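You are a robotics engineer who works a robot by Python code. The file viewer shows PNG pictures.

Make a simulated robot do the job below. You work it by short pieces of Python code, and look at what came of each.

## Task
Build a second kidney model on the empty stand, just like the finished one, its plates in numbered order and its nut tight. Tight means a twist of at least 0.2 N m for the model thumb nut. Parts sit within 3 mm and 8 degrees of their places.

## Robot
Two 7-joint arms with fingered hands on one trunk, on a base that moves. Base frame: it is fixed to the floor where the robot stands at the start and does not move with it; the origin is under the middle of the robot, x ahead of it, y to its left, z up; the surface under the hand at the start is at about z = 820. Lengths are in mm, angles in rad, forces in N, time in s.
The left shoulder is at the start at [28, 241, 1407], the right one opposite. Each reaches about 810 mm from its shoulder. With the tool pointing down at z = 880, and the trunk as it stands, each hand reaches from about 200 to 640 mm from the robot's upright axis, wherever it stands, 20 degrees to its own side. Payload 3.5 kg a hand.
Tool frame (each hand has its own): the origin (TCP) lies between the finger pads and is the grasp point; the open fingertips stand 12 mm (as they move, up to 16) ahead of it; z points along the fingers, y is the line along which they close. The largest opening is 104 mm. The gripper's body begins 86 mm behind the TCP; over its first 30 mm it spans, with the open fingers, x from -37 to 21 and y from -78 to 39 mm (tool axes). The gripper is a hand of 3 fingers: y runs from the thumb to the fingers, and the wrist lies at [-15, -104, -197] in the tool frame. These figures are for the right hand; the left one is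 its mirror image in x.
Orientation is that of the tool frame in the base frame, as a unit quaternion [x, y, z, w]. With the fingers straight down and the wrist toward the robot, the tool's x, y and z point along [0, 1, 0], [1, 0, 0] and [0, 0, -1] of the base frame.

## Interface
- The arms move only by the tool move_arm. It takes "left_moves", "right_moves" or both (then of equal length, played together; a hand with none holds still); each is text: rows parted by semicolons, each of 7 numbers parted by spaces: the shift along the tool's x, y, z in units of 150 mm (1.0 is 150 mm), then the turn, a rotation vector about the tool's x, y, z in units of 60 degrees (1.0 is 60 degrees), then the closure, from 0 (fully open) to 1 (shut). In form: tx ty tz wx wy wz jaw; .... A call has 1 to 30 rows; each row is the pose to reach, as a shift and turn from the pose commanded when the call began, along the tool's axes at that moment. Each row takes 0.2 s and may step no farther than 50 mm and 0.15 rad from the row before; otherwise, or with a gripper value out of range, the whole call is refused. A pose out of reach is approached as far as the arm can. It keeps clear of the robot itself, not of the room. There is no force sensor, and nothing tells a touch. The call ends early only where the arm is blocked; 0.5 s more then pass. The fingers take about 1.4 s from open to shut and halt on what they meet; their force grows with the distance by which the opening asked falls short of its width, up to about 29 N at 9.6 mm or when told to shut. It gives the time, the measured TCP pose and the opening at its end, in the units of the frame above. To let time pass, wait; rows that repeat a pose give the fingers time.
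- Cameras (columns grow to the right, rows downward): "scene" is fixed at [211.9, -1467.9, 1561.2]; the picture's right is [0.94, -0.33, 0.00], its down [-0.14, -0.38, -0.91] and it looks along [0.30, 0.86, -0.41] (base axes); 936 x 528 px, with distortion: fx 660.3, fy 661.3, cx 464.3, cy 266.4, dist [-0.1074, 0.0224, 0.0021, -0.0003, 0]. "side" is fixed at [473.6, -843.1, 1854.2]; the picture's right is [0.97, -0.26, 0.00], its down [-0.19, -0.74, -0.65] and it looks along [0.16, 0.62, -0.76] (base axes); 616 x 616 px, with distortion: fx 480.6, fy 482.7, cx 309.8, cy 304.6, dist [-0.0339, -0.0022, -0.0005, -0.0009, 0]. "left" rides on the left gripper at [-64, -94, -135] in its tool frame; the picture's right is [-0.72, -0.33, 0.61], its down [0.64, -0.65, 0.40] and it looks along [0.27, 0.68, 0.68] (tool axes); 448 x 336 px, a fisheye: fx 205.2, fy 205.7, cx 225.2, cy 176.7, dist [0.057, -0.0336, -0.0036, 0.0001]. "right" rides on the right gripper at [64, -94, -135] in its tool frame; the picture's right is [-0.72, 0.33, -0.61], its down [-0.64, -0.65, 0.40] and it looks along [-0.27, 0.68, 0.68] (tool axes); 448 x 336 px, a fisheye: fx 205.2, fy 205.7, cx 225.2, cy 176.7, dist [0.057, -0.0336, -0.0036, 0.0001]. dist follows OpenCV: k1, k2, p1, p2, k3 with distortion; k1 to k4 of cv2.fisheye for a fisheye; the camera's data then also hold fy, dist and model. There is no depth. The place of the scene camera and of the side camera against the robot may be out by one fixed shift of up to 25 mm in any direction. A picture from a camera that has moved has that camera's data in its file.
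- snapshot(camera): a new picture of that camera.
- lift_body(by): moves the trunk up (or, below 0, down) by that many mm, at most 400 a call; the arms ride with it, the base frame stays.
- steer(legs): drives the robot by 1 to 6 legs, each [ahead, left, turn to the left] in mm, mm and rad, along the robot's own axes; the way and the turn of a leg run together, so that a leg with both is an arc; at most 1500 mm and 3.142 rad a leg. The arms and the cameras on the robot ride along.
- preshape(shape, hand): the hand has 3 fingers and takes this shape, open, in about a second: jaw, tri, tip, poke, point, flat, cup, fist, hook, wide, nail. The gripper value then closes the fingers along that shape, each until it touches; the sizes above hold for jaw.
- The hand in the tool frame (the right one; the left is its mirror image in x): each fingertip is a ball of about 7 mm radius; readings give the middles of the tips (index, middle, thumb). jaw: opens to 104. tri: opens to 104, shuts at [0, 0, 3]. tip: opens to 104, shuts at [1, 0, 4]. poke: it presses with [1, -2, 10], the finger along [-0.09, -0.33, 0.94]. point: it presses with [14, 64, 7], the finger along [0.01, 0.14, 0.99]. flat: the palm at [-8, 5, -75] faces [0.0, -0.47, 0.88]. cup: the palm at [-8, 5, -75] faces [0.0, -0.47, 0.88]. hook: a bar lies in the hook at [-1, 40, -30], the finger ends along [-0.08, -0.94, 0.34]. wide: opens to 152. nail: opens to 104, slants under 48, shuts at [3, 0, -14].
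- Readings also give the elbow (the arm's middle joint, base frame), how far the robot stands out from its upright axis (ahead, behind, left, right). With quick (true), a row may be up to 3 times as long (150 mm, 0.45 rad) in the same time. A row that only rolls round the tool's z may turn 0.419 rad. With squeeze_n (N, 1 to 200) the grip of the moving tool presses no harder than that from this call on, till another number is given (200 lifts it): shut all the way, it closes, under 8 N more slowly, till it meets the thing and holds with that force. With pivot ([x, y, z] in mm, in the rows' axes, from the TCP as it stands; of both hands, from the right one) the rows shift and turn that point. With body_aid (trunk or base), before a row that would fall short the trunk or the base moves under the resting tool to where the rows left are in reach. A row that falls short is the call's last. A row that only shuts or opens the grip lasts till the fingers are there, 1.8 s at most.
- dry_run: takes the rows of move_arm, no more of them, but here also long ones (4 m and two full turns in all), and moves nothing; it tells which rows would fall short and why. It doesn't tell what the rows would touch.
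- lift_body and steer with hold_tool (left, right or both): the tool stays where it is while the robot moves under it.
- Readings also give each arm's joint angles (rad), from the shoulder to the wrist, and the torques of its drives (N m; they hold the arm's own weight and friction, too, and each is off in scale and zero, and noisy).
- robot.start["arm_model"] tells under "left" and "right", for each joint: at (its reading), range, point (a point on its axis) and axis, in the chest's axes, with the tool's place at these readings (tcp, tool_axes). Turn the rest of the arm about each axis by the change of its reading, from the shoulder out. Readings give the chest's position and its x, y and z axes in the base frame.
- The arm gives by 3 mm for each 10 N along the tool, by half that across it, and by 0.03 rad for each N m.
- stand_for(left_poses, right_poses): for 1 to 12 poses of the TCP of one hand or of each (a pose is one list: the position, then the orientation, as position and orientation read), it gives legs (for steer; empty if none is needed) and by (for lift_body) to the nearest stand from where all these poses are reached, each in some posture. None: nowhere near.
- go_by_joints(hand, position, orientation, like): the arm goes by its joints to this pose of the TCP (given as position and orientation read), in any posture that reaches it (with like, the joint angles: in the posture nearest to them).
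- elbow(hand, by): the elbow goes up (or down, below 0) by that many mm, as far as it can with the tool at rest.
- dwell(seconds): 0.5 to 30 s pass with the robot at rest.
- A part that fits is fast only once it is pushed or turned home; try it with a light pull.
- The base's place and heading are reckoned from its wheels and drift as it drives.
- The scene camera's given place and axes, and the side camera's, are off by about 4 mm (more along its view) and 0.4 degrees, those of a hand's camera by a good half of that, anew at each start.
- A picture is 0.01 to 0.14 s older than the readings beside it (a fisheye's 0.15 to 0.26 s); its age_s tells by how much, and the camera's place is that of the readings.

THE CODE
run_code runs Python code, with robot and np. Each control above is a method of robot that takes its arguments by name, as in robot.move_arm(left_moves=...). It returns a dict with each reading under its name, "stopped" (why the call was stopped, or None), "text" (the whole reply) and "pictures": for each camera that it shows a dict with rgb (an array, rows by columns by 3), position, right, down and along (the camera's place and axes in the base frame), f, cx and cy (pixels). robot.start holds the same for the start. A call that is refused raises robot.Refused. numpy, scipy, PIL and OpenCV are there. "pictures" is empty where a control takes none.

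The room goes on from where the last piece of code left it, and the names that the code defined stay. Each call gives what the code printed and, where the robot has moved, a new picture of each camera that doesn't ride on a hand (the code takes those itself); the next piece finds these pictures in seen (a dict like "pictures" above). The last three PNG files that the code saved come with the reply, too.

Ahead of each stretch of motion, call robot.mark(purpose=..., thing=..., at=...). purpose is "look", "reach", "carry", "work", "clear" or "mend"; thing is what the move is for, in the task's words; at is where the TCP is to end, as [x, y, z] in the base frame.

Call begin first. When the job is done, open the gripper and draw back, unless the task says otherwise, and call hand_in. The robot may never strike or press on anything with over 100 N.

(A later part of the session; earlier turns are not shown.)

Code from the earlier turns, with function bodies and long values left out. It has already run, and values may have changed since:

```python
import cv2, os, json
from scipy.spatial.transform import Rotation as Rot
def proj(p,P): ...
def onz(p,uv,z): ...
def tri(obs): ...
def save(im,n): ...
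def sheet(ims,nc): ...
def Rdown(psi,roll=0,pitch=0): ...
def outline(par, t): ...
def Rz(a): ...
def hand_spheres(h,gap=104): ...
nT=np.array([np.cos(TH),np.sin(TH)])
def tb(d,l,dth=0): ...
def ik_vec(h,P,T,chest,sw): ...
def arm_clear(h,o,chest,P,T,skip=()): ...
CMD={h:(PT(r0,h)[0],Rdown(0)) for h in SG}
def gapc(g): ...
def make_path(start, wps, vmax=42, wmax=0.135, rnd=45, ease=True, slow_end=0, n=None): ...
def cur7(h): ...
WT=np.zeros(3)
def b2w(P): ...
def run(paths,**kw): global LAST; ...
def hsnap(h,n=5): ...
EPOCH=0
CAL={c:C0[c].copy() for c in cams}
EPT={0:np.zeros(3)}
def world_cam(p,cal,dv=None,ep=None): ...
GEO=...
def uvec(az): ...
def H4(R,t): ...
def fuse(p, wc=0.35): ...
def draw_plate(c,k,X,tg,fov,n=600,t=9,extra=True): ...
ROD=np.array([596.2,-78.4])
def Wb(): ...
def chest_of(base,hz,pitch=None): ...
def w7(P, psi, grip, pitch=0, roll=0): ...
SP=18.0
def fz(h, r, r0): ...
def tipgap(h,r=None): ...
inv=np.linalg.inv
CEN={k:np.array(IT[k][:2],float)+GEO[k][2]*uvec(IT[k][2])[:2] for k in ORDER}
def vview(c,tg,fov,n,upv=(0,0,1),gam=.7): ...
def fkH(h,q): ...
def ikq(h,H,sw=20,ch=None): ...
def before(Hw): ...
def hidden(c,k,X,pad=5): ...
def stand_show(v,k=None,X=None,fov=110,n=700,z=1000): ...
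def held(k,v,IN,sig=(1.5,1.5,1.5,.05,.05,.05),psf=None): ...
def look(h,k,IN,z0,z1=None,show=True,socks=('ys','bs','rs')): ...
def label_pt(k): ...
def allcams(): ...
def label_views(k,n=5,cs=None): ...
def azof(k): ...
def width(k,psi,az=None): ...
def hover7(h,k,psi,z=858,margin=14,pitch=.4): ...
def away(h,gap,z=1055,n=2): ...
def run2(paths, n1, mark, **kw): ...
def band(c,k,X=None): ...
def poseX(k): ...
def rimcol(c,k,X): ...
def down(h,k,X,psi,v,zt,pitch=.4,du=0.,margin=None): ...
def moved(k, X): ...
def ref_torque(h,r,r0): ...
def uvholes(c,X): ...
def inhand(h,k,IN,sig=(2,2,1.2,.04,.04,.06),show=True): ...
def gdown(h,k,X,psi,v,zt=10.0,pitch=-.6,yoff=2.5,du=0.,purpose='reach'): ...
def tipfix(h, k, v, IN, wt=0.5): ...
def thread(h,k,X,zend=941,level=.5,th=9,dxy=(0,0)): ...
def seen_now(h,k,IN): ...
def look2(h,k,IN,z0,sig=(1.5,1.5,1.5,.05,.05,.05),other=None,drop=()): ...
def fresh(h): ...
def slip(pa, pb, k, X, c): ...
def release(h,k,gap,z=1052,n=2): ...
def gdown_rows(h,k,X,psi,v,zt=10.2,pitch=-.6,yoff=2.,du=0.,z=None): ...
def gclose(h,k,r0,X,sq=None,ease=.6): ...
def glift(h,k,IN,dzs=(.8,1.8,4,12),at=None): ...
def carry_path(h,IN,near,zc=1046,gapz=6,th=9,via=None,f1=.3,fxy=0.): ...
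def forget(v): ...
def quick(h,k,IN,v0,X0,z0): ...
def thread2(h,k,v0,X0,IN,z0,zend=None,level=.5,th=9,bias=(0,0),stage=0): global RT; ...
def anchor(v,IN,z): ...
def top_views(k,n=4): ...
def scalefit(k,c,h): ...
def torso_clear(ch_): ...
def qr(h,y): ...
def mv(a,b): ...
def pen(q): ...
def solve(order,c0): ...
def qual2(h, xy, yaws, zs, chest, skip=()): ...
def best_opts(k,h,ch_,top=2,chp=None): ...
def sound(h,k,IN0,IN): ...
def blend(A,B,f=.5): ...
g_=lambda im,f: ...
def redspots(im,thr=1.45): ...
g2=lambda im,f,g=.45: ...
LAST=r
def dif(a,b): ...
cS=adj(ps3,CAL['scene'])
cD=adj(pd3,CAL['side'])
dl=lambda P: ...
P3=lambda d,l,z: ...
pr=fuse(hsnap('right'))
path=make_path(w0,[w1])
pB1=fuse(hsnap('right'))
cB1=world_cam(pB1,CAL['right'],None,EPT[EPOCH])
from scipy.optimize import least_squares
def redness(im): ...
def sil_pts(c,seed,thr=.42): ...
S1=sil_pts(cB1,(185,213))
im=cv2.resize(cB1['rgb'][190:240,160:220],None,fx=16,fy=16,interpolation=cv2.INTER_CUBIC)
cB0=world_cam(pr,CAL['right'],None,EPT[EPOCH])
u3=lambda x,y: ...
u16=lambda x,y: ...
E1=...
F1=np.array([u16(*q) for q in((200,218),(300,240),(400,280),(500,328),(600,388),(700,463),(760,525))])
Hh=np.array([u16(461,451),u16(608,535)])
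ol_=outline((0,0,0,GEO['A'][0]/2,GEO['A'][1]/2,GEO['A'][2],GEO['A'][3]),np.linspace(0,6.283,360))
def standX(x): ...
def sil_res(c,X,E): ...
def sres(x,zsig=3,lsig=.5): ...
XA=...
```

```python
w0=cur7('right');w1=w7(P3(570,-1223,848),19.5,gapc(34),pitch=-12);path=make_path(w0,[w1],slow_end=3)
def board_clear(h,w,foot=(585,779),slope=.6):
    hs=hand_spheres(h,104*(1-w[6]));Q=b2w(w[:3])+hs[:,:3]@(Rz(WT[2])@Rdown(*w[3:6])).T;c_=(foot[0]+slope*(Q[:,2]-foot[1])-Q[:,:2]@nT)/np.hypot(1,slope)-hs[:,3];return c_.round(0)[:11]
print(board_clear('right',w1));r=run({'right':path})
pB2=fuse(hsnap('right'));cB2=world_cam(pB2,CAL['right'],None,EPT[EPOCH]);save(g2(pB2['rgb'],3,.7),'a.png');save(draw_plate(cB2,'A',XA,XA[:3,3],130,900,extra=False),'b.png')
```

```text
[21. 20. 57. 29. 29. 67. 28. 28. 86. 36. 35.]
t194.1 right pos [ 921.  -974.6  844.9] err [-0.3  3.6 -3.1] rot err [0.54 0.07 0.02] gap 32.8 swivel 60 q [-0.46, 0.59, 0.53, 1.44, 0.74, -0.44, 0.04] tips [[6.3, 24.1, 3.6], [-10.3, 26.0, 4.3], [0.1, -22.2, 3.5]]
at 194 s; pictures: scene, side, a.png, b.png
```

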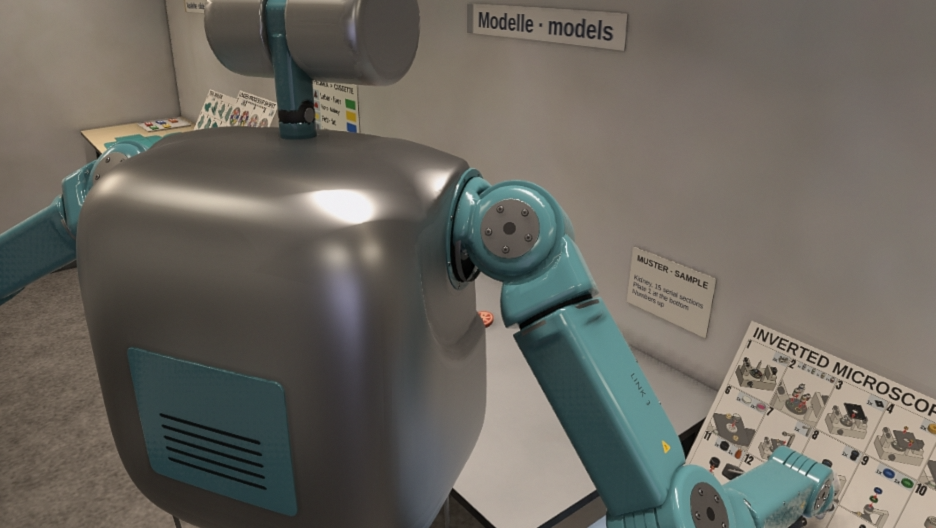

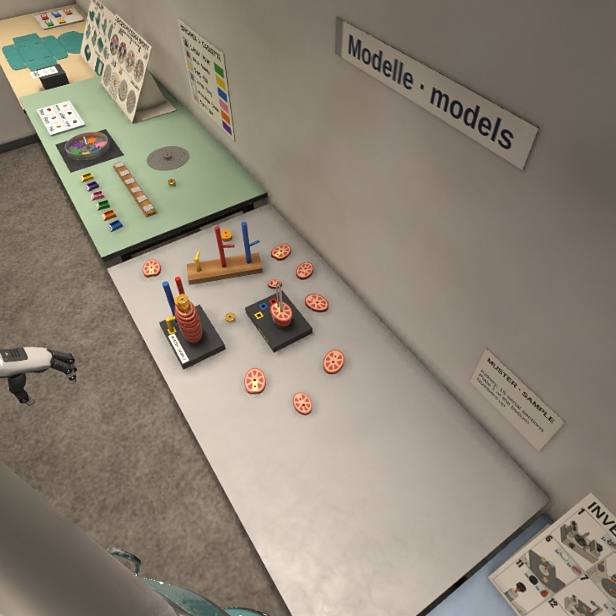

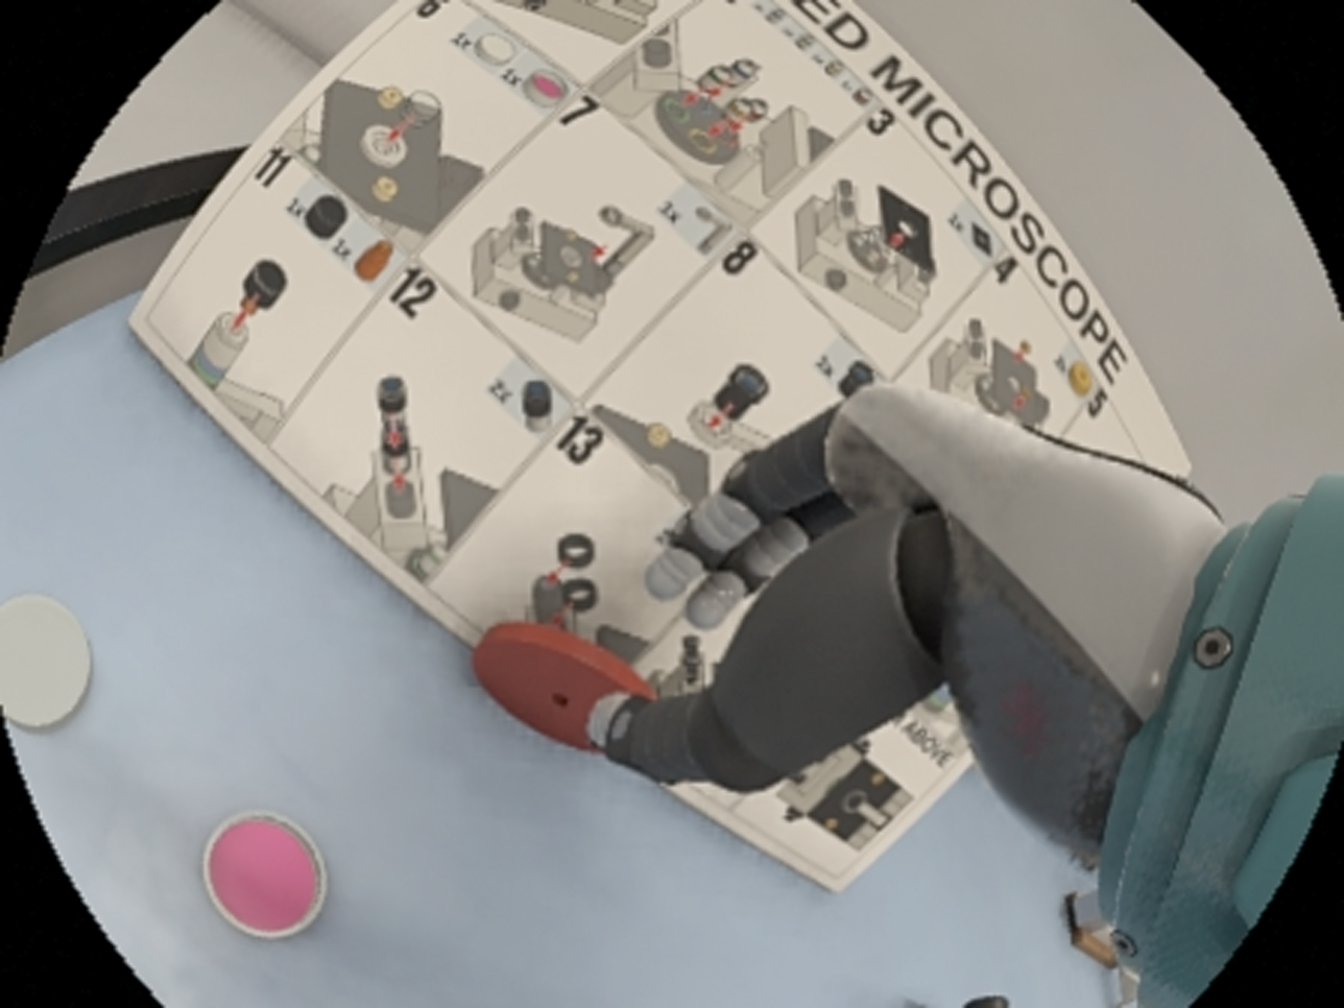

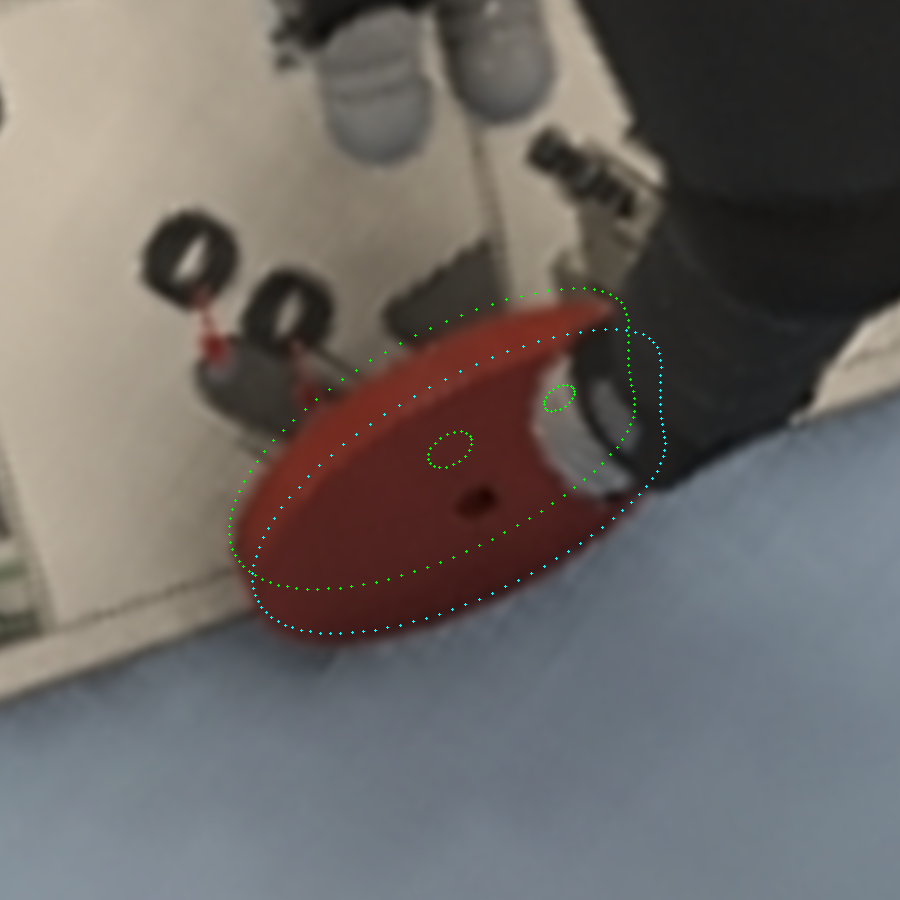

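```python
pB1=fuse(pB1,.1);pB2=fuse(pB2,.1);cB1=world_cam(pB1,CAL['right'],None,EPT[EPOCH]);cB2=world_cam(pB2,CAL['right'],None,EPT[EPOCH])
M_=dict(corner=((238,378),(130,322)),n11=((337,265),(270,167)),n12=((454,369),(413,295)),n13=((577,474),(579,440)),n7=((569,219),(578,110)),n8=((693,337),(737,258)),n3=((826,204),(879,122)),pink=((365,767),(264,874)),lid=((207,644),(36,660)),knob=((343,358),(264,284)),amber=((424,343),(374,260)))
for nm,(a_,b_) in M_.items():
    P_,e=tri([(cB1,u3(*a_)),(cB2,u3(*b_))]);print(nm,dl(P_),e)
for z_ in(758,762,766,770): print(z_,[dl(onz(cB2,u3(*q),z_)).tolist() for q in((130,322),(400,585),(470,645),(680,788),(838,892))])
# silhouette of the plate in the second view, read off the enlarged view
def vpix(c,tg,fov,n,q,upv=(0,0,1)):
    o=np.asarray(c['position']);a=np.array(tg,float)-o;a/=np.linalg.norm(a);rt=np.cross(a,upv);rt/=np.linalg.norm(rt);dn=np.cross(a,rt);s=(np.array(q,float)+.5)/n*fov-fov/2
    return proj(c,np.array(tg)+s[...,:1]*rt+s[...,1:]*dn)
cB2o=world_cam(fuse(dict(pB2),.35),CAL['right'],None,EPT[EPOCH])
vp=lambda q:vpix(cB2o,XA[:3,3],130,900,q)
E2=vp([(234,555),(248,500),(300,432),(370,375),(450,333),(530,305),(250,610),(300,643),(370,642),(450,620),(530,582),(610,528)]);H2=vp([(477,502)]);F2=vp([(290,515),(350,458),(420,410),(500,370),(570,342)])
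def sres2(x,zs):
    X=standX(x);fr=proj(cB2,(np.c_[ol_,np.full(360,-9),np.ones(360)]@X.T)[:,:3])
    return np.r_[sres(x,zs,.5)*.5,sil_res(cB2,X,E2)/.3,[np.linalg.norm(fr-q,axis=1).min()/.4 for q in F2],(proj(cB2,(np.array([[0,0,-9,1]])@X.T)[:,:3])-H2).ravel()/.3]
for zs in(30,1):
    o=least_squares(sres2,[583,-1220,762,18,0,0],args=(zs,),jac=lambda x,*a:np.stack([(sres2(x+e*.1,*a)-sres2(x-e*.1,*a))/.2 for e in np.eye(6)],1));print(o.x.round(1),np.sqrt(np.mean(o.fun**2)).round(2))
    if zs>5: XA2=standX(o.x)
save(draw_plate(cB2,'A',XA2,XA2[:3,3],110,800,extra=False),'a.png');print(dl(XA2[:3,3]),'tool',dl((Wb()@pB2['tool'])[:3,3]),'cmd',dl(b2w(CMD['right'][0])))
```

```text
corner [ 596. -987.  761.] [array([-0.,  0.]), array([ 0., -0.])]
n11 [  636. -1003.   838.] [array([-0.6,  0.1]), array([ 0.8, -0. ])]
n12 [  638. -1087.   836.] [array([-0.1, -0. ]), array([0.1, 0. ])]
n13 [  638. -1168.   838.] [array([0.1, 0. ]), array([-0.1, -0.1])]
n7 [  681. -1083.   916.] [array([-0.3, -0.1]), array([0.4, 0.2])]
n8 [  680. -1164.   915.] [array([0.2, 0.1]), array([-0.3, -0.2])]
n3 [  728. -1164.   992.] [array([0., 0.]), array([-0., -0.])]
pink [  478. -1171.   775.] [array([-0.,  0.]), array([ 0., -0.])]
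lid [  480. -1080.   762.] [array([ 0.1, -0.2]), array([-0.2,  0.2])]
knob [  620. -1036.   808.] [array([-0.1,  0. ]), array([ 0.2, -0. ])]
amber [  637. -1067.   837.] [array([-0.2, -0. ]), array([0.3, 0. ])]
758 [[598.0, -984.0, 758.0], [599.0, -1152.0, 758.0], [598.0, -1188.0, 758.0], [603.0, -1302.0, 758.0], [600.0, -1422.0, 758.0]]
762 [[595.0, -988.0, 762.0], [596.0, -1152.0, 762.0], [595.0, -1188.0, 762.0], [600.0, -1299.0, 762.0], [597.0, -1417.0, 762.0]]
766 [[592.0, -991.0, 766.0], [593.0, -1152.0, 766.0], [592.0, -1187.0, 766.0], [597.0, -1297.0, 766.0], [594.0, -1412.0, 766.0]]
770 [[589.0, -995.0, 770.0], [590.0, -1152.0, 770.0], [589.0, -1186.0, 770.0], [594.0, -1294.0, 770.0], [591.0, -1407.0, 770.0]]
[  589.4 -1220.5   762.9    20.1   -12.8    -0.4] 1.19
[  589.7 -1220.6   762.5    20.2   -12.7    -0.6] 1.22
[  589. -1220.   788.] tool [  570. -1220.   845.] cmd [  570. -1223.   848.]
at 194 s; pictures: a.png
```

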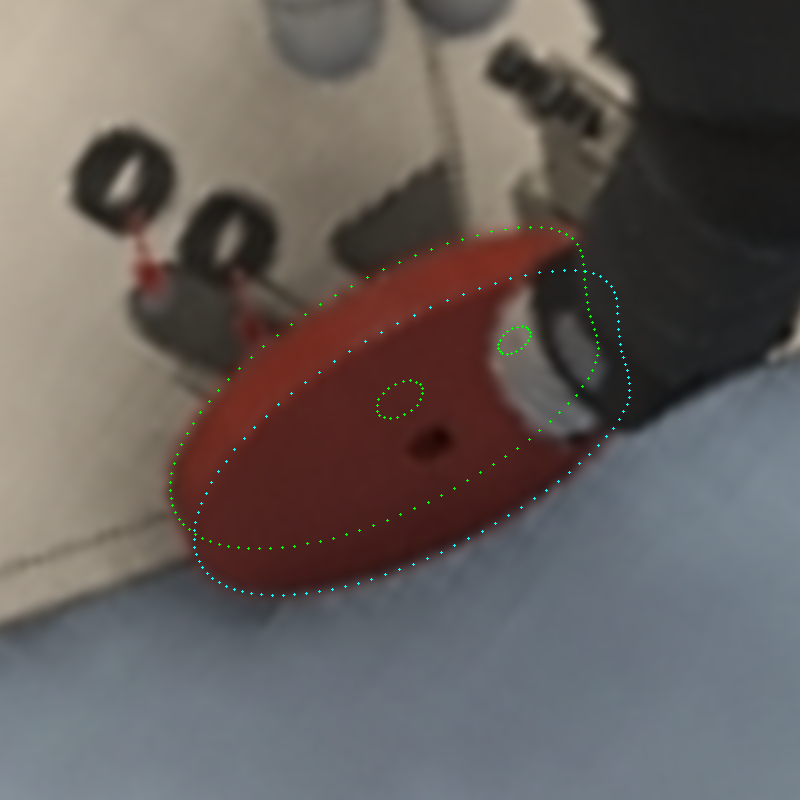

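```python
err=(Wb()@pB2['tool'])[:3,3]-b2w(CMD['right'][0]);print(err)
print(fresh('right'))
for pt in(0,-5,-8,-12):
    for g in(22,26):
        w=w7(P3(584.5,-1221,803),20,gapc(g),pitch=pt);print(pt,g,board_clear('right',w,(596,761),.56))
# shape of the finger backs near shut, from the documented spans and the current picture
T_=Wb()@pB2['tool'];hs=hand_spheres('right',34);im=cv2.resize(cB2['rgb'],None,fx=3,fy=3,interpolation=cv2.INTER_CUBIC)
for s_ in hs[:15]:
    P_=(T_@np.r_[s_[:3],1])[:3];q=proj(cB2,P_);cv2.circle(im,(int(q[0]*3+1),int(q[1]*3+1)),int(3*s_[3]*cB2['f']/np.linalg.norm(P_-cB2['position'])),(0,255,0),1)
save(im[300:900,400:1200],'a.png')
```

```text
[-0.619  2.658 -2.514]
(array([[  8.9,  25.4,   6.4],
       [ -8.5,  26.6,   6.7],
       [  3. , -21.1,   5.7]]), np.float64(33.1))
0 22 [ 6.  5. 37. 10.  9. 44.  0. -0. 63.  1.  1.]
0 26 [ 4.  3. 39.  8.  8. 46. -1. -1. 64.  1.  1.]
-5 22 [ 6.  5. 36. 12. 11. 45.  5.  4. 64.  7.  7.]
-5 26 [ 5.  3. 38. 10. 10. 46.  4.  3. 65.  7.  7.]
-8 22 [ 7.  6. 36. 13. 13. 45.  7.  7. 65. 11. 11.]
-8 26 [ 5.  4. 37. 11. 11. 46.  6.  6. 66. 11. 11.]
-12 22 [ 7.  6. 35. 15. 14. 45. 11. 11. 65. 16. 15.]
-12 26 [ 6.  5. 36. 13. 13. 46. 10. 10. 66. 16. 15.]
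at 194 s; pictures: scene, side, a.png
```

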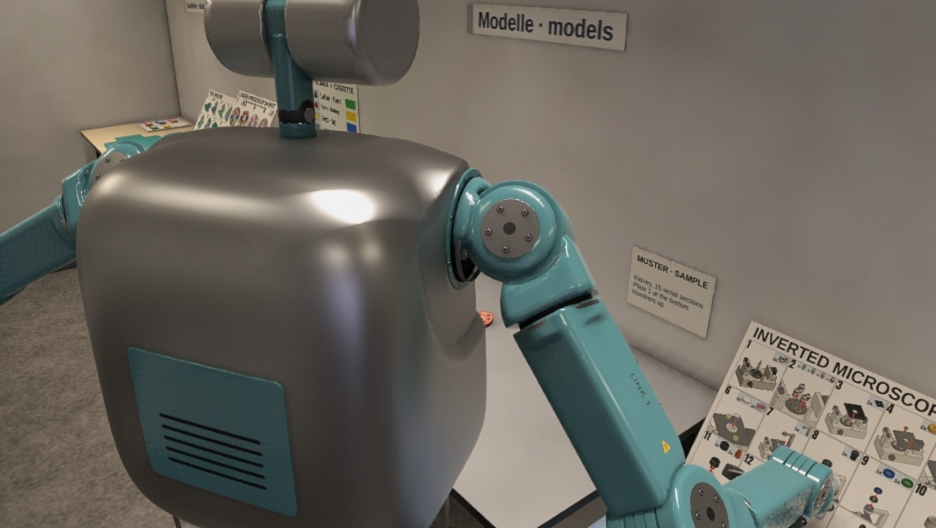

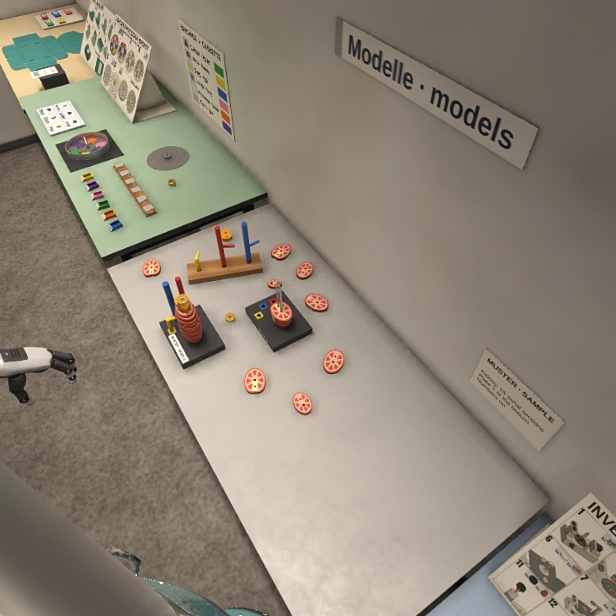

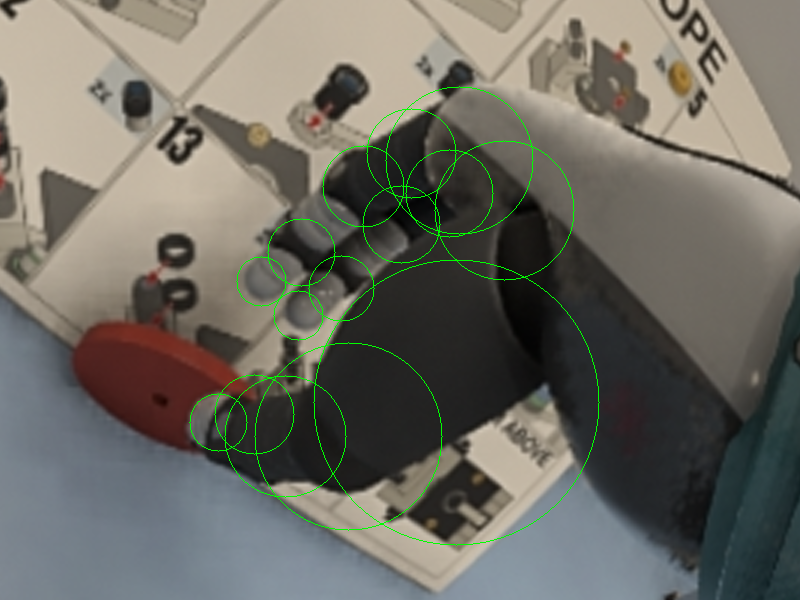

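```python
r0=LAST;w0=cur7('right');a=w7(P3(583,-1221,826)-err,20,gapc(26),pitch=-8);b=w7(P3(584.5,-1221,803)-err,20,gapc(26),pitch=-8)
path=np.array([w0+(a-w0)*.4,w0+(a-w0)*.85,a+(b-a)*.2,a+(b-a)*.6,a+(b-a)*.9,b]);path[:,6]=b[6]
r=run({'right':path});print(fz('right',r,r0))
p=fuse(hsnap('right'),.1);c=world_cam(p,CAL['right'],None,EPT[EPOCH]);print('tool',dl((Wb()@p['tool'])[:3,3]));save(sheet([draw_plate(c,'A',XA2,XA2[:3,3]+[0,0,10],120,700,extra=False),vview(c,XA2[:3,3]+[0,0,10],120,700)],2),'a.png')
```

```text
t195.9 right pos [ 935.3 -970.1  803. ] err [ 0.2  4.3 -2.5] rot err [ 0.51 -0.23  0.1 ] gap 26.4 swivel 62 q [-0.31, 0.66, 0.37, 1.19, 0.85, -0.39, -0.05] tips [[5.7, 20.2, 3.7], [-11.1, 19.6, 3.7], [0.1, -21.2, 2.7]]
[-0.4 -0.7  0.5]
tool [  586. -1220.   804.]
at 196 s; pictures: scene, side, a.png
```

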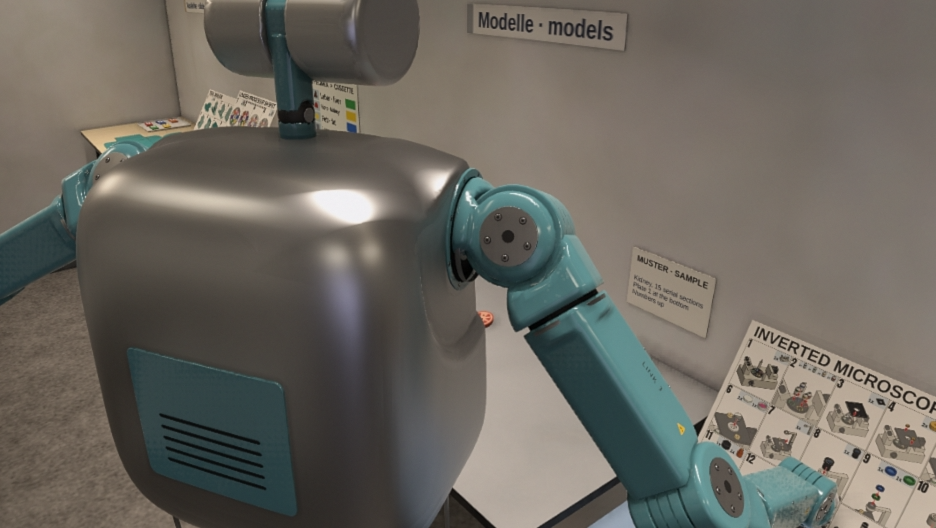

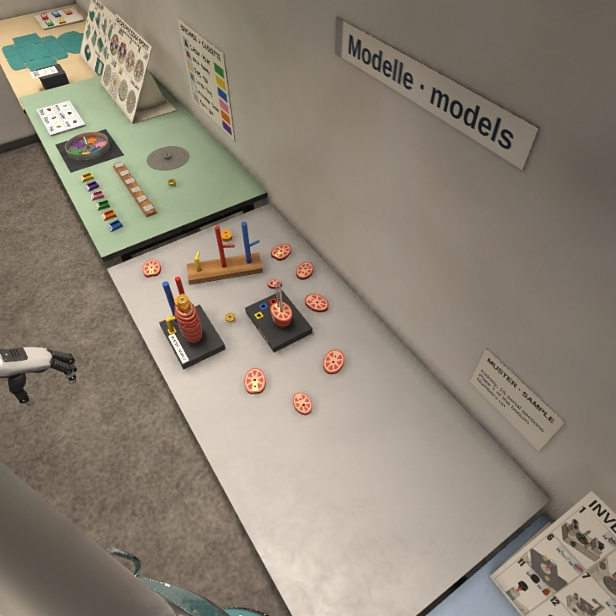

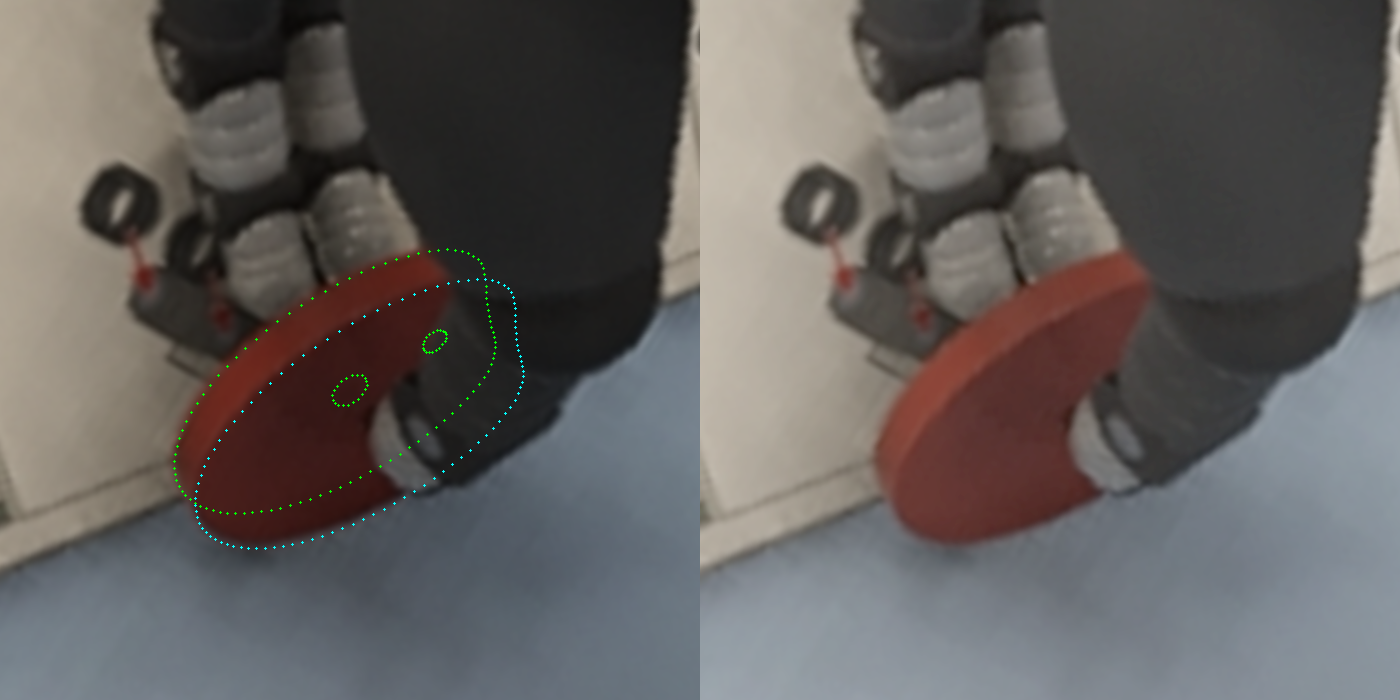

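```python
w=cur7('right');w[6]=1
r=run({'right':np.array([w])},squeeze_n=10);print(fz('right',r,r0),tipgap('right'))
p=fuse(hsnap('right'),.1);c=world_cam(p,CAL['right'],None,EPT[EPOCH]);save(sheet([draw_plate(c,'A',XA2,XA2[:3,3]+[0,0,10],120,700,extra=False),vview(c,XA2[:3,3]+[0,0,10],120,700)],2),'a.png')
```

```text
t197.6 right pos [ 934.8 -969.8  802.8] err [-0.3  4.6 -2.7] rot err [0.55 0.03 0.02] gap 3.2 swivel 62 q [-0.31, 0.66, 0.37, 1.19, 0.85, -0.39, -0.05] tips [[5.6, 6.0, 5.6], [-12.3, 8.1, 3.9], [-0.1, -11.9, 2.9]]
[-2.3 -0.8  2.4] 4.9
at 198 s; pictures: scene, side, a.png
```

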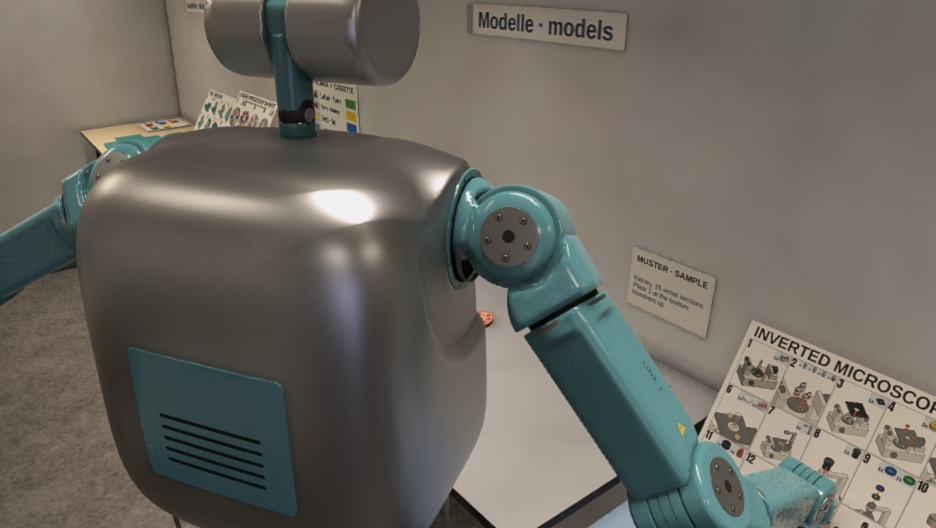

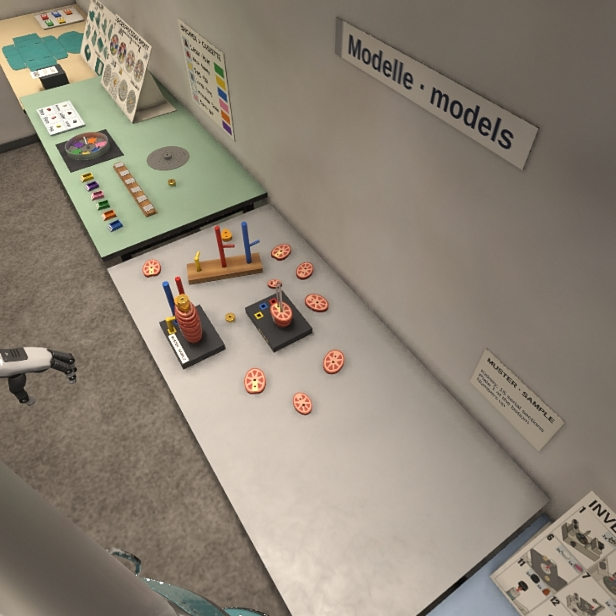

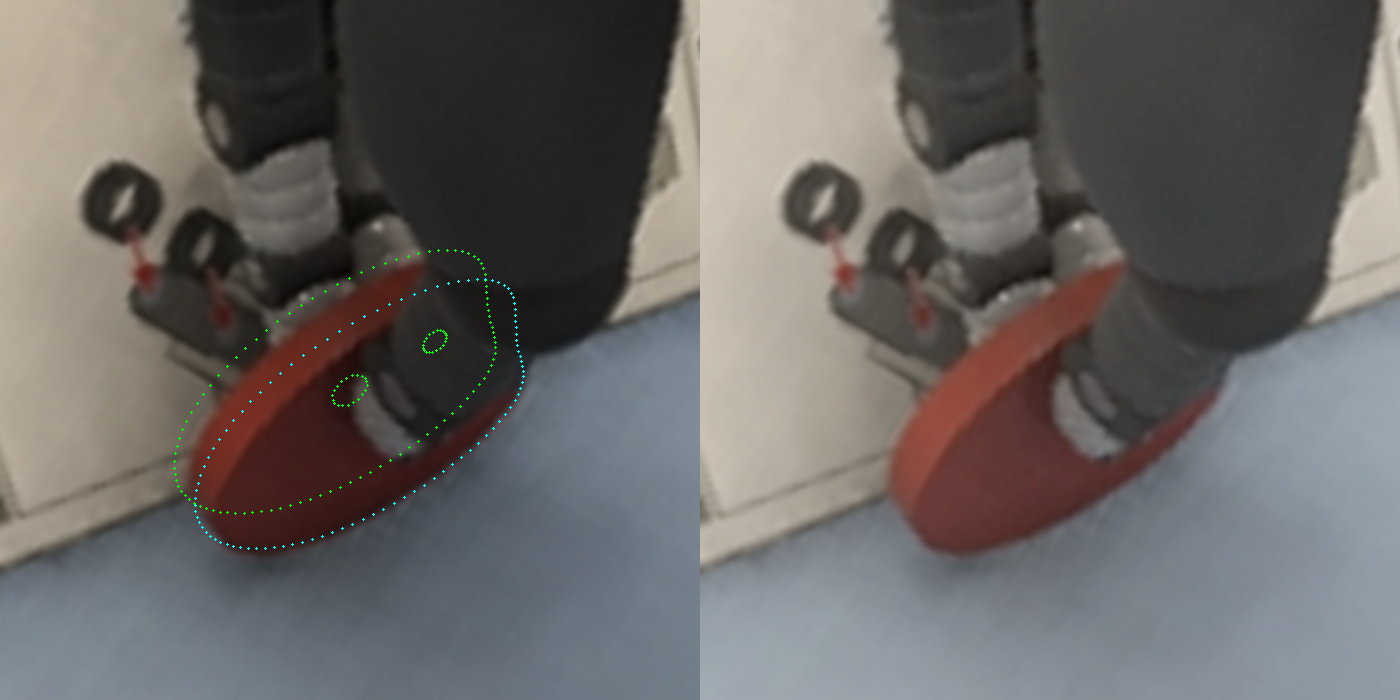

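```python
w0=cur7('right');sh_=np.r_[-nT*.3,1,0,0,0,0]
r=run({'right':np.array([w0+sh_*d for d in(2,7,16,24)])});print(fz('right',r,r0),tipgap('right'))
pH=fuse(hsnap('right'),.1);c=world_cam(pH,CAL['right'],None,EPT[EPOCH]);T_=Wb()@pH['tool'];save(sheet([vview(c,T_[:3,3],120,700),cv2.resize(c['rgb'],(933,700))],2),'a.png')
```

```text
t198.8 right pos [ 927.7 -972.2  826.4] err [-0.5  4.5 -3.1] rot err [ 0.48 -0.07  0.01] gap 3.8 swivel 61 q [-0.39, 0.64, 0.46, 1.33, 0.78, -0.47, 0.03] tips [[6.7, 5.8, 4.2], [-12.3, 8.1, 3.9], [-0.1, -11.9, 2.9]]
[ 2.7  1.  -3.7] 4.9
at 199 s; pictures: scene, side, a.png
```

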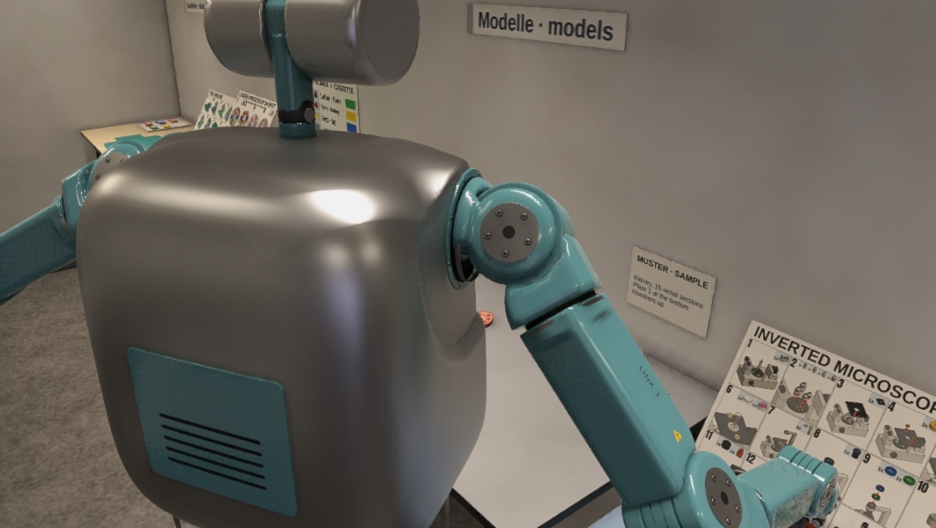

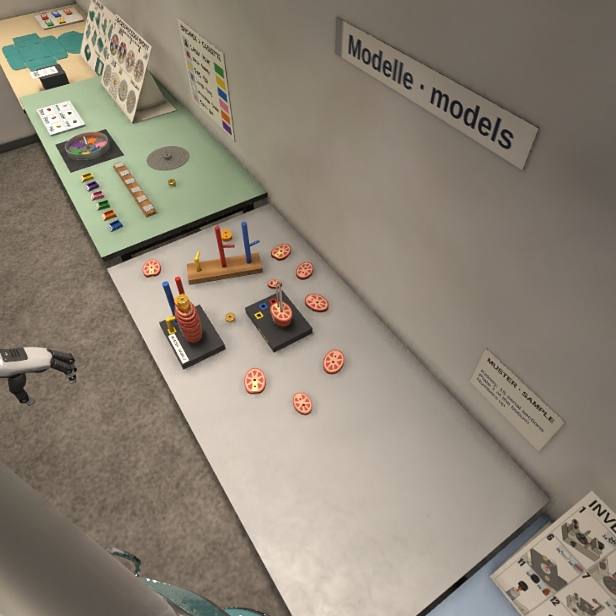

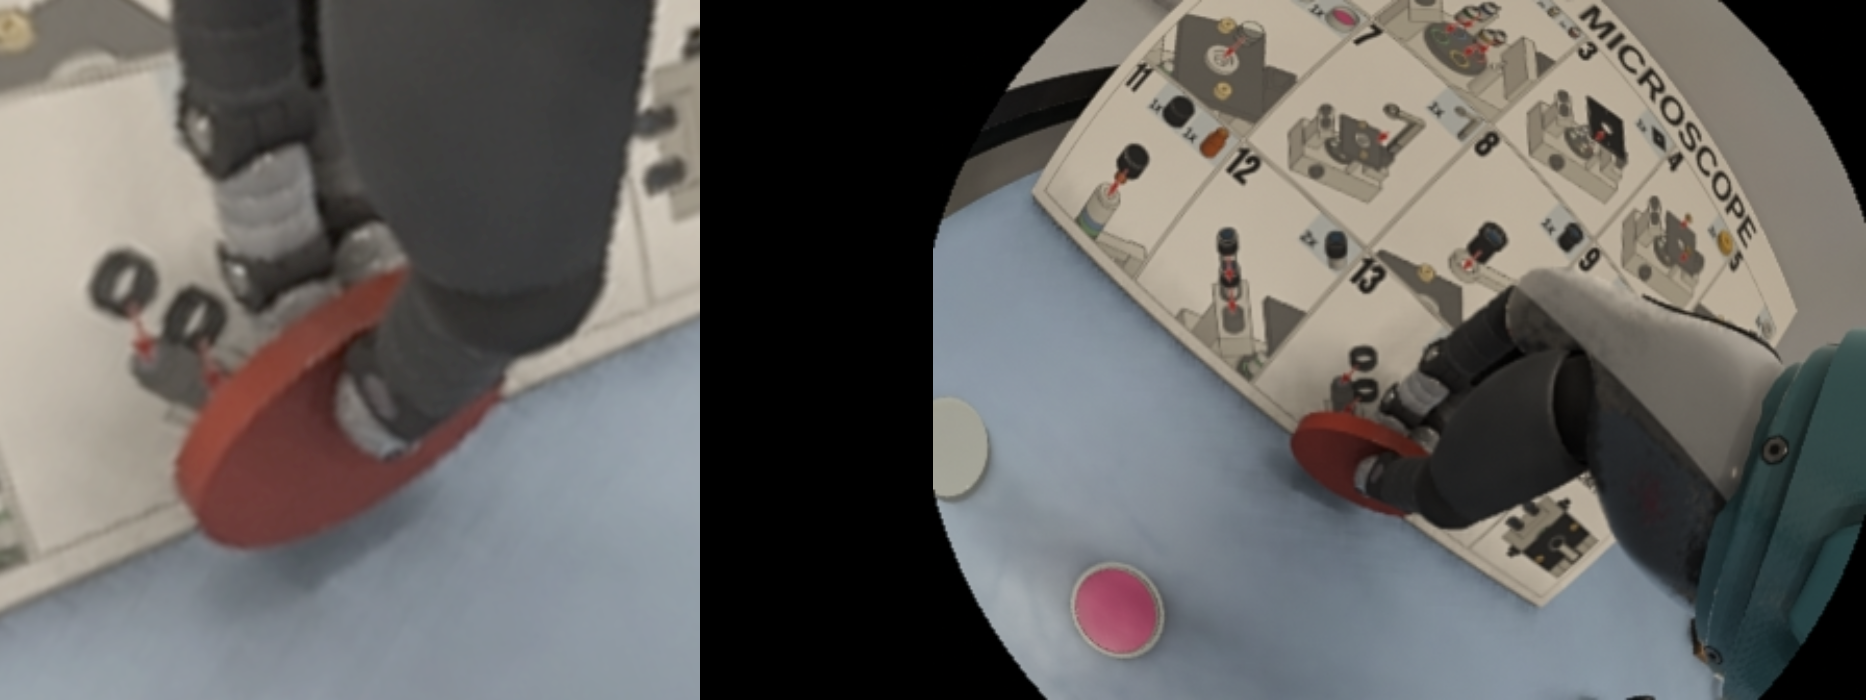

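```python
ST3=tb(35,-290,-43);ch3=chest_of(ST3,1395)
for k_ in 'OEICBDHG':
    print(k_,best_opts(k_,'left',ch3,top=5))
print('ad',best_opts('ad','left',ch3,top=4))
yaws=np.arange(-180,181,18)
print('rod left ',dict(zip(yaws.tolist(),qual2('left',ROD,yaws,[945,1035],ch3,skip=('rod','pin','stack'))[0].round(1).tolist())))
print('rod right',dict(zip(yaws.tolist(),qual2('right',ROD,yaws,[945,1035],ch3,skip=('rod','pin','stack'))[0].round(1).tolist())))
for d,l in((300,-480),(330,-560),(400,-600),(330,-640),(480,-600)):
    xy=P3(d,l,0)[:2];print(d,l,'left',[int(y) for y,q in zip(yaws,qual2('left',xy,yaws,[832,960],ch3)[0]) if q>.6],'right',[int(y) for y,q in zip(yaws,qual2('right',xy,yaws,[855,900],ch3)[0]) if q>.6])
print({k_:dl(np.r_[CEN[k_][:2],0])[:2].tolist() for k_ in 'IHB'})
```

```text
O [(0.32, 90, 0, -5, -162, 44, 1.1, 0.9), (0.78, 90, 8, 2, -154, 45, 0.8, 0.9), (1.28, 90, -8, -13, -170, 44, 1.1, 0.7), (2.26, 90, 22, 16, -140, 50, 0.9, 0.9), (2.58, 90, 15, 9, -147, 47, 0.5, 0.9)]
E [(2.49, 180, 22, 60, -50, 11, 1.2, 1.2), (3.59, 180, 30, 68, -42, 19, 1.2, 1.2), (1000.1, 90, 0, -51, -162, 34, -5.0, 0.9), (1000.32, 90, -8, -59, -170, 41, -5.0, 0.7), (1000.36, 90, 8, -43, -154, 19, -5.0, 0.9)]
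I [(0.84, -90, 0, 170, 17, 49, 0.9, 1.1), (0.88, -90, 8, 178, 25, 36, 1.0, 1.2), (1.04, -90, -8, 162, 9, 63, 0.9, 1.1), (1.59, -90, -15, 155, 2, 65, 0.9, 1.1), (1.67, -90, 15, -174, 32, 27, 1.1, 0.9)]
C [(0.12, 180, 0, -51, -72, 38, 0.9, 1.2), (0.24, 180, 8, -43, -64, 32, 1.2, 1.2), (0.82, 180, 15, -36, -57, 21, 1.2, 1.2), (2.2, 180, 22, -29, -50, 10, 1.2, 1.2), (1000.25, 180, -8, -59, -80, 44, 0.2, 1.2)]
B [(1.17, -90, 15, -21, 32, 32, 0.9, 0.9), (1.61, -90, 8, -28, 25, 23, 0.7, 1.2), (3.09, -90, 22, -14, 39, 42, 1.2, 0.6), (4.52, -90, 30, -6, 47, 54, 1.2, 0.7), (1000.17, 0, 0, 53, 107, 65, 0.1, -0.9)]
D [(0.89, 180, 0, 52, -72, 11, 1.2, 1.2), (0.9, 180, 8, 60, -64, 15, 1.2, 1.2), (1.25, 180, 15, 67, -57, 20, 1.2, 1.2), (1.27, 180, -8, 44, -80, 8, 1.2, 1.2), (2.15, 180, 22, 74, -50, 25, 1.2, 1.2)]
H [(0.09, -90, 0, 13, 17, 65, 1.2, 1.1), (0.11, 180, 0, -76, -72, 65, 1.2, 1.2), (0.31, -90, 8, 21, 25, 65, 1.2, 1.2), (0.32, 180, -8, -84, -80, 65, 1.2, 1.2), (0.33, -90, -8, 5, 9, 65, 1.1, 1.1)]
G [(1.38, 90, 0, 73, -162, 11, 1.2, 0.9), (2.25, 90, -8, 65, -170, 13, 1.2, 0.7), (4.0, 90, -15, 58, -177, 7, 1.0, 0.5), (1000.66, 180, 0, 163, -72, 31, -5.0, 1.2), (1000.8, 0, 8, -8, 115, 17, 1.2, -0.7)]
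ad [(0.62, 90, 0, 1, -162, 56, 0.8, 0.9), (0.67, 90, 8, 9, -154, 60, 1.2, 0.9), (1.27, 90, 15, 16, -147, 46, 1.2, 0.9), (2.17, 90, 22, 23, -140, 32, 1.2, 0.9)]
rod left  {-180: 0.4, -162: 0.9, -144: 0.9, -126: 1.1, -108: 1.1, -90: 1.2, -72: 1.2, -54: 1.2, -36: 1.2, -18: 1.2, 0: 1.1, 18: 1.1, 36: 0.8, 54: 0.5, 72: -0.3, 90: -0.8, 108: -0.9, 126: -0.7, 144: -0.4, 162: -0.1, 180: 0.4}
rod right {-180: -15.3, -162: -15.9, -144: -16.0, -126: -15.5, -108: -14.5, -90: -13.1, -72: -11.4, -54: -9.5, -36: -7.6, -18: -5.9, 0: -5.0, 18: -5.0, 36: -5.0, 54: -5.0, 72: -5.5, 90: -7.2, 108: -9.1, 126: -11.0, 144: -12.8, 162: -14.3, 180: -15.3}
300 -480 left [-180, -162, -144, -126, -108, -90, -72, -54, -36, -18, 0, 180] right [-54, -36, -18, 0, 18, 36, 54, 72, 90, 108]
330 -560 left [-126, -108, -90, -72, -54, -36, -18, 0, 18] right [-72, -54, -36, -18, 0, 18, 36, 54, 72]
400 -600 left [-72, -54, -36, -18, 0] right [-36, -18, 0, 18, 36]
330 -640 left [-72, -54, -36] right [-72, -54, -36, -18, 0, 18, 36, 54]
480 -600 left [-36, -18] right []
{'I': [399.0, -366.0], 'H': [465.0, -484.0], 'B': [598.0, -427.0]}
at 199 s; pictures: none, as the robot has not moved
```

```python
cH=world_cam(pH,CAL['right'],None,EPT[EPOCH]);TH_=Wb()@pH['tool'];vp=lambda q:vpix(cH,TH_[:3,3],120,700,q)
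E3=vp([(177,480),(185,450),(225,392),(280,340),(340,295),(400,268),(190,515),(220,542),(260,547),(320,527),(400,483),(460,437),(498,400)]);F3=vp([(210,470),(240,420),(290,368),(345,328)])
def hangI(x):
    R=np.c_[[-1,0,0],[0,0,1],[0,1,0]]@Rot.from_euler('xyz',x[3:6],degrees=True).as_matrix();return H4(R,x[:3])
tips=np.array(LAST['right_fingertips'])
def hres(x):
    I_=hangI(x);X=TH_@I_;fr=proj(cH,(np.c_[ol_,np.full(360,-9),np.ones(360)]@X.T)[:,:3]);t=(np.c_[tips,np.ones(3)]@inv(I_).T)[:,2]
    return np.r_[(sil_res(cH,X,E3)+.25)/.3,[np.linalg.norm(fr-q,axis=1).min()/.4 for q in F3],(t-[5,5,-14])/1.]
o=least_squares(hres,[0,2,15,0,0,-10],jac=lambda x:np.stack([(hres(x+e*.1)-hres(x-e*.1))/.2 for e in np.eye(6)],1));print(o.x.round(1),np.sqrt(np.mean(o.fun**2)).round(2));IH=hangI(o.x);print(IH.round(2))
save(draw_plate(cH,'A',TH_@IH,TH_[:3,3],120,700,extra=False),'a.png')
RIM=np.vstack([np.c_[ol_,np.full(360,z),np.ones(360)] for z in(0,-9)])
def lay(psi,pitch,dlxy,roll=0):
    R=Rdown(psi,roll,pitch);Q=(RIM@IH.T)[:,:3]@R.T;i=Q[:,2].argmin();P=P3(*dlxy,820.6)-Q[i];n=R@IH[:3,2];return P,np.degrees(np.arcsin(n[2])),np.degrees(np.arctan2(n[1],n[0])),np.degrees(np.arcsin((R@IH[:3,0])[2]))
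ch3l=chest_of(ST3,1335)
for psi in(-60,-70,-80):
  for pt in(-15,-25):
    for dlxy in((330,-560),(320,-600)):
        P,ln,az_,rk=lay(psi,pt,dlxy);T=np.array([Rdown(psi,0,pt)]);o=ik_vec('right',P[None],T,ch3l,np.radians([20,40,60]));cl,ct=arm_clear('right',o,ch3l,P[None],T)
        print(psi,pt,dlxy,dl(P),'lean %.0f normal az %.0f rock %.0f'%(ln,az_,rk),'d%d'%o['d'][0],o['mar'][0].round(2),cl[0].round(0),ct[0].round(0))
```

```text
[ -1.3   3.   17.   -3.8  -0.3 -25.4] 2.65
[[-0.9  -0.43 -0.02 -1.32]
 [ 0.   -0.07  1.    2.97]
 [-0.43  0.9   0.06 16.99]
 [ 0.    0.    0.    1.  ]]
-60 -15 (330, -560) [ 323. -557.  864.] lean 11 normal az -61 rock 25 d492 [0.27 0.17 0.13] [142. 146. 152.] [-32.  13.  50.]
-60 -15 (320, -600) [ 313. -597.  864.] lean 11 normal az -61 rock 25 d479 [0.34 0.22 0.17] [141. 145. 152.] [-13.  31.  66.]
-60 -25 (330, -560) [ 322. -550.  863.] lean 21 normal az -61 rock 23 d513 [0.22 0.14 0.07] [118. 122. 127.] [-50.  -9.  24.]
-60 -25 (320, -600) [ 312. -590.  863.] lean 21 normal az -61 rock 23 d498 [0.31 0.18 0.1 ] [117. 120. 126.] [-28.  12.  45.]
-70 -15 (330, -560) [ 324. -556.  864.] lean 11 normal az -71 rock 25 d514 [0.18 0.1  0.08] [145. 148. 154.] [-39.   4.  39.]
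-70 -15 (320, -600) [ 314. -596.  864.] lean 11 normal az -71 rock 25 d500 [0.23 0.13 0.1 ] [143. 147. 153.] [-24.  22.  58.]
-70 -25 (330, -560) [ 324. -549.  863.] lean 21 normal az -71 rock 23 d538 [0.09 0.08 0.04] [122. 125. 129.] [-54. -19.  11.]
-70 -25 (320, -600) [ 314. -589.  863.] lean 21 normal az -71 rock 23 d523 [0.2  0.1  0.05] [120. 123. 128.] [-41.  -1.  31.]
-80 -15 (330, -560) [ 325. -555.  864.] lean 11 normal az -81 rock 25 d536 [0.08 0.05 0.05] [148. 151. 156.] [-36.  -1.  30.]
-80 -15 (320, -600) [ 315. -595.  864.] lean 11 normal az -81 rock 25 d522 [0.15 0.07 0.05] [146. 149. 154.] [-26.  14.  48.]
-80 -25 (330, -560) [ 326. -548.  863.] lean 21 normal az -81 rock 23 d564 [-0.05 -0.02 -0.02] [127. 129. 132.] [-43. -20.  -0.]
-80 -25 (320, -600) [ 316. -588.  863.] lean 21 normal az -81 rock 23 d548 [0.08 0.06 0.03] [124. 126. 130.] [-38.  -7.  19.]
at 199 s; pictures: a.png
```

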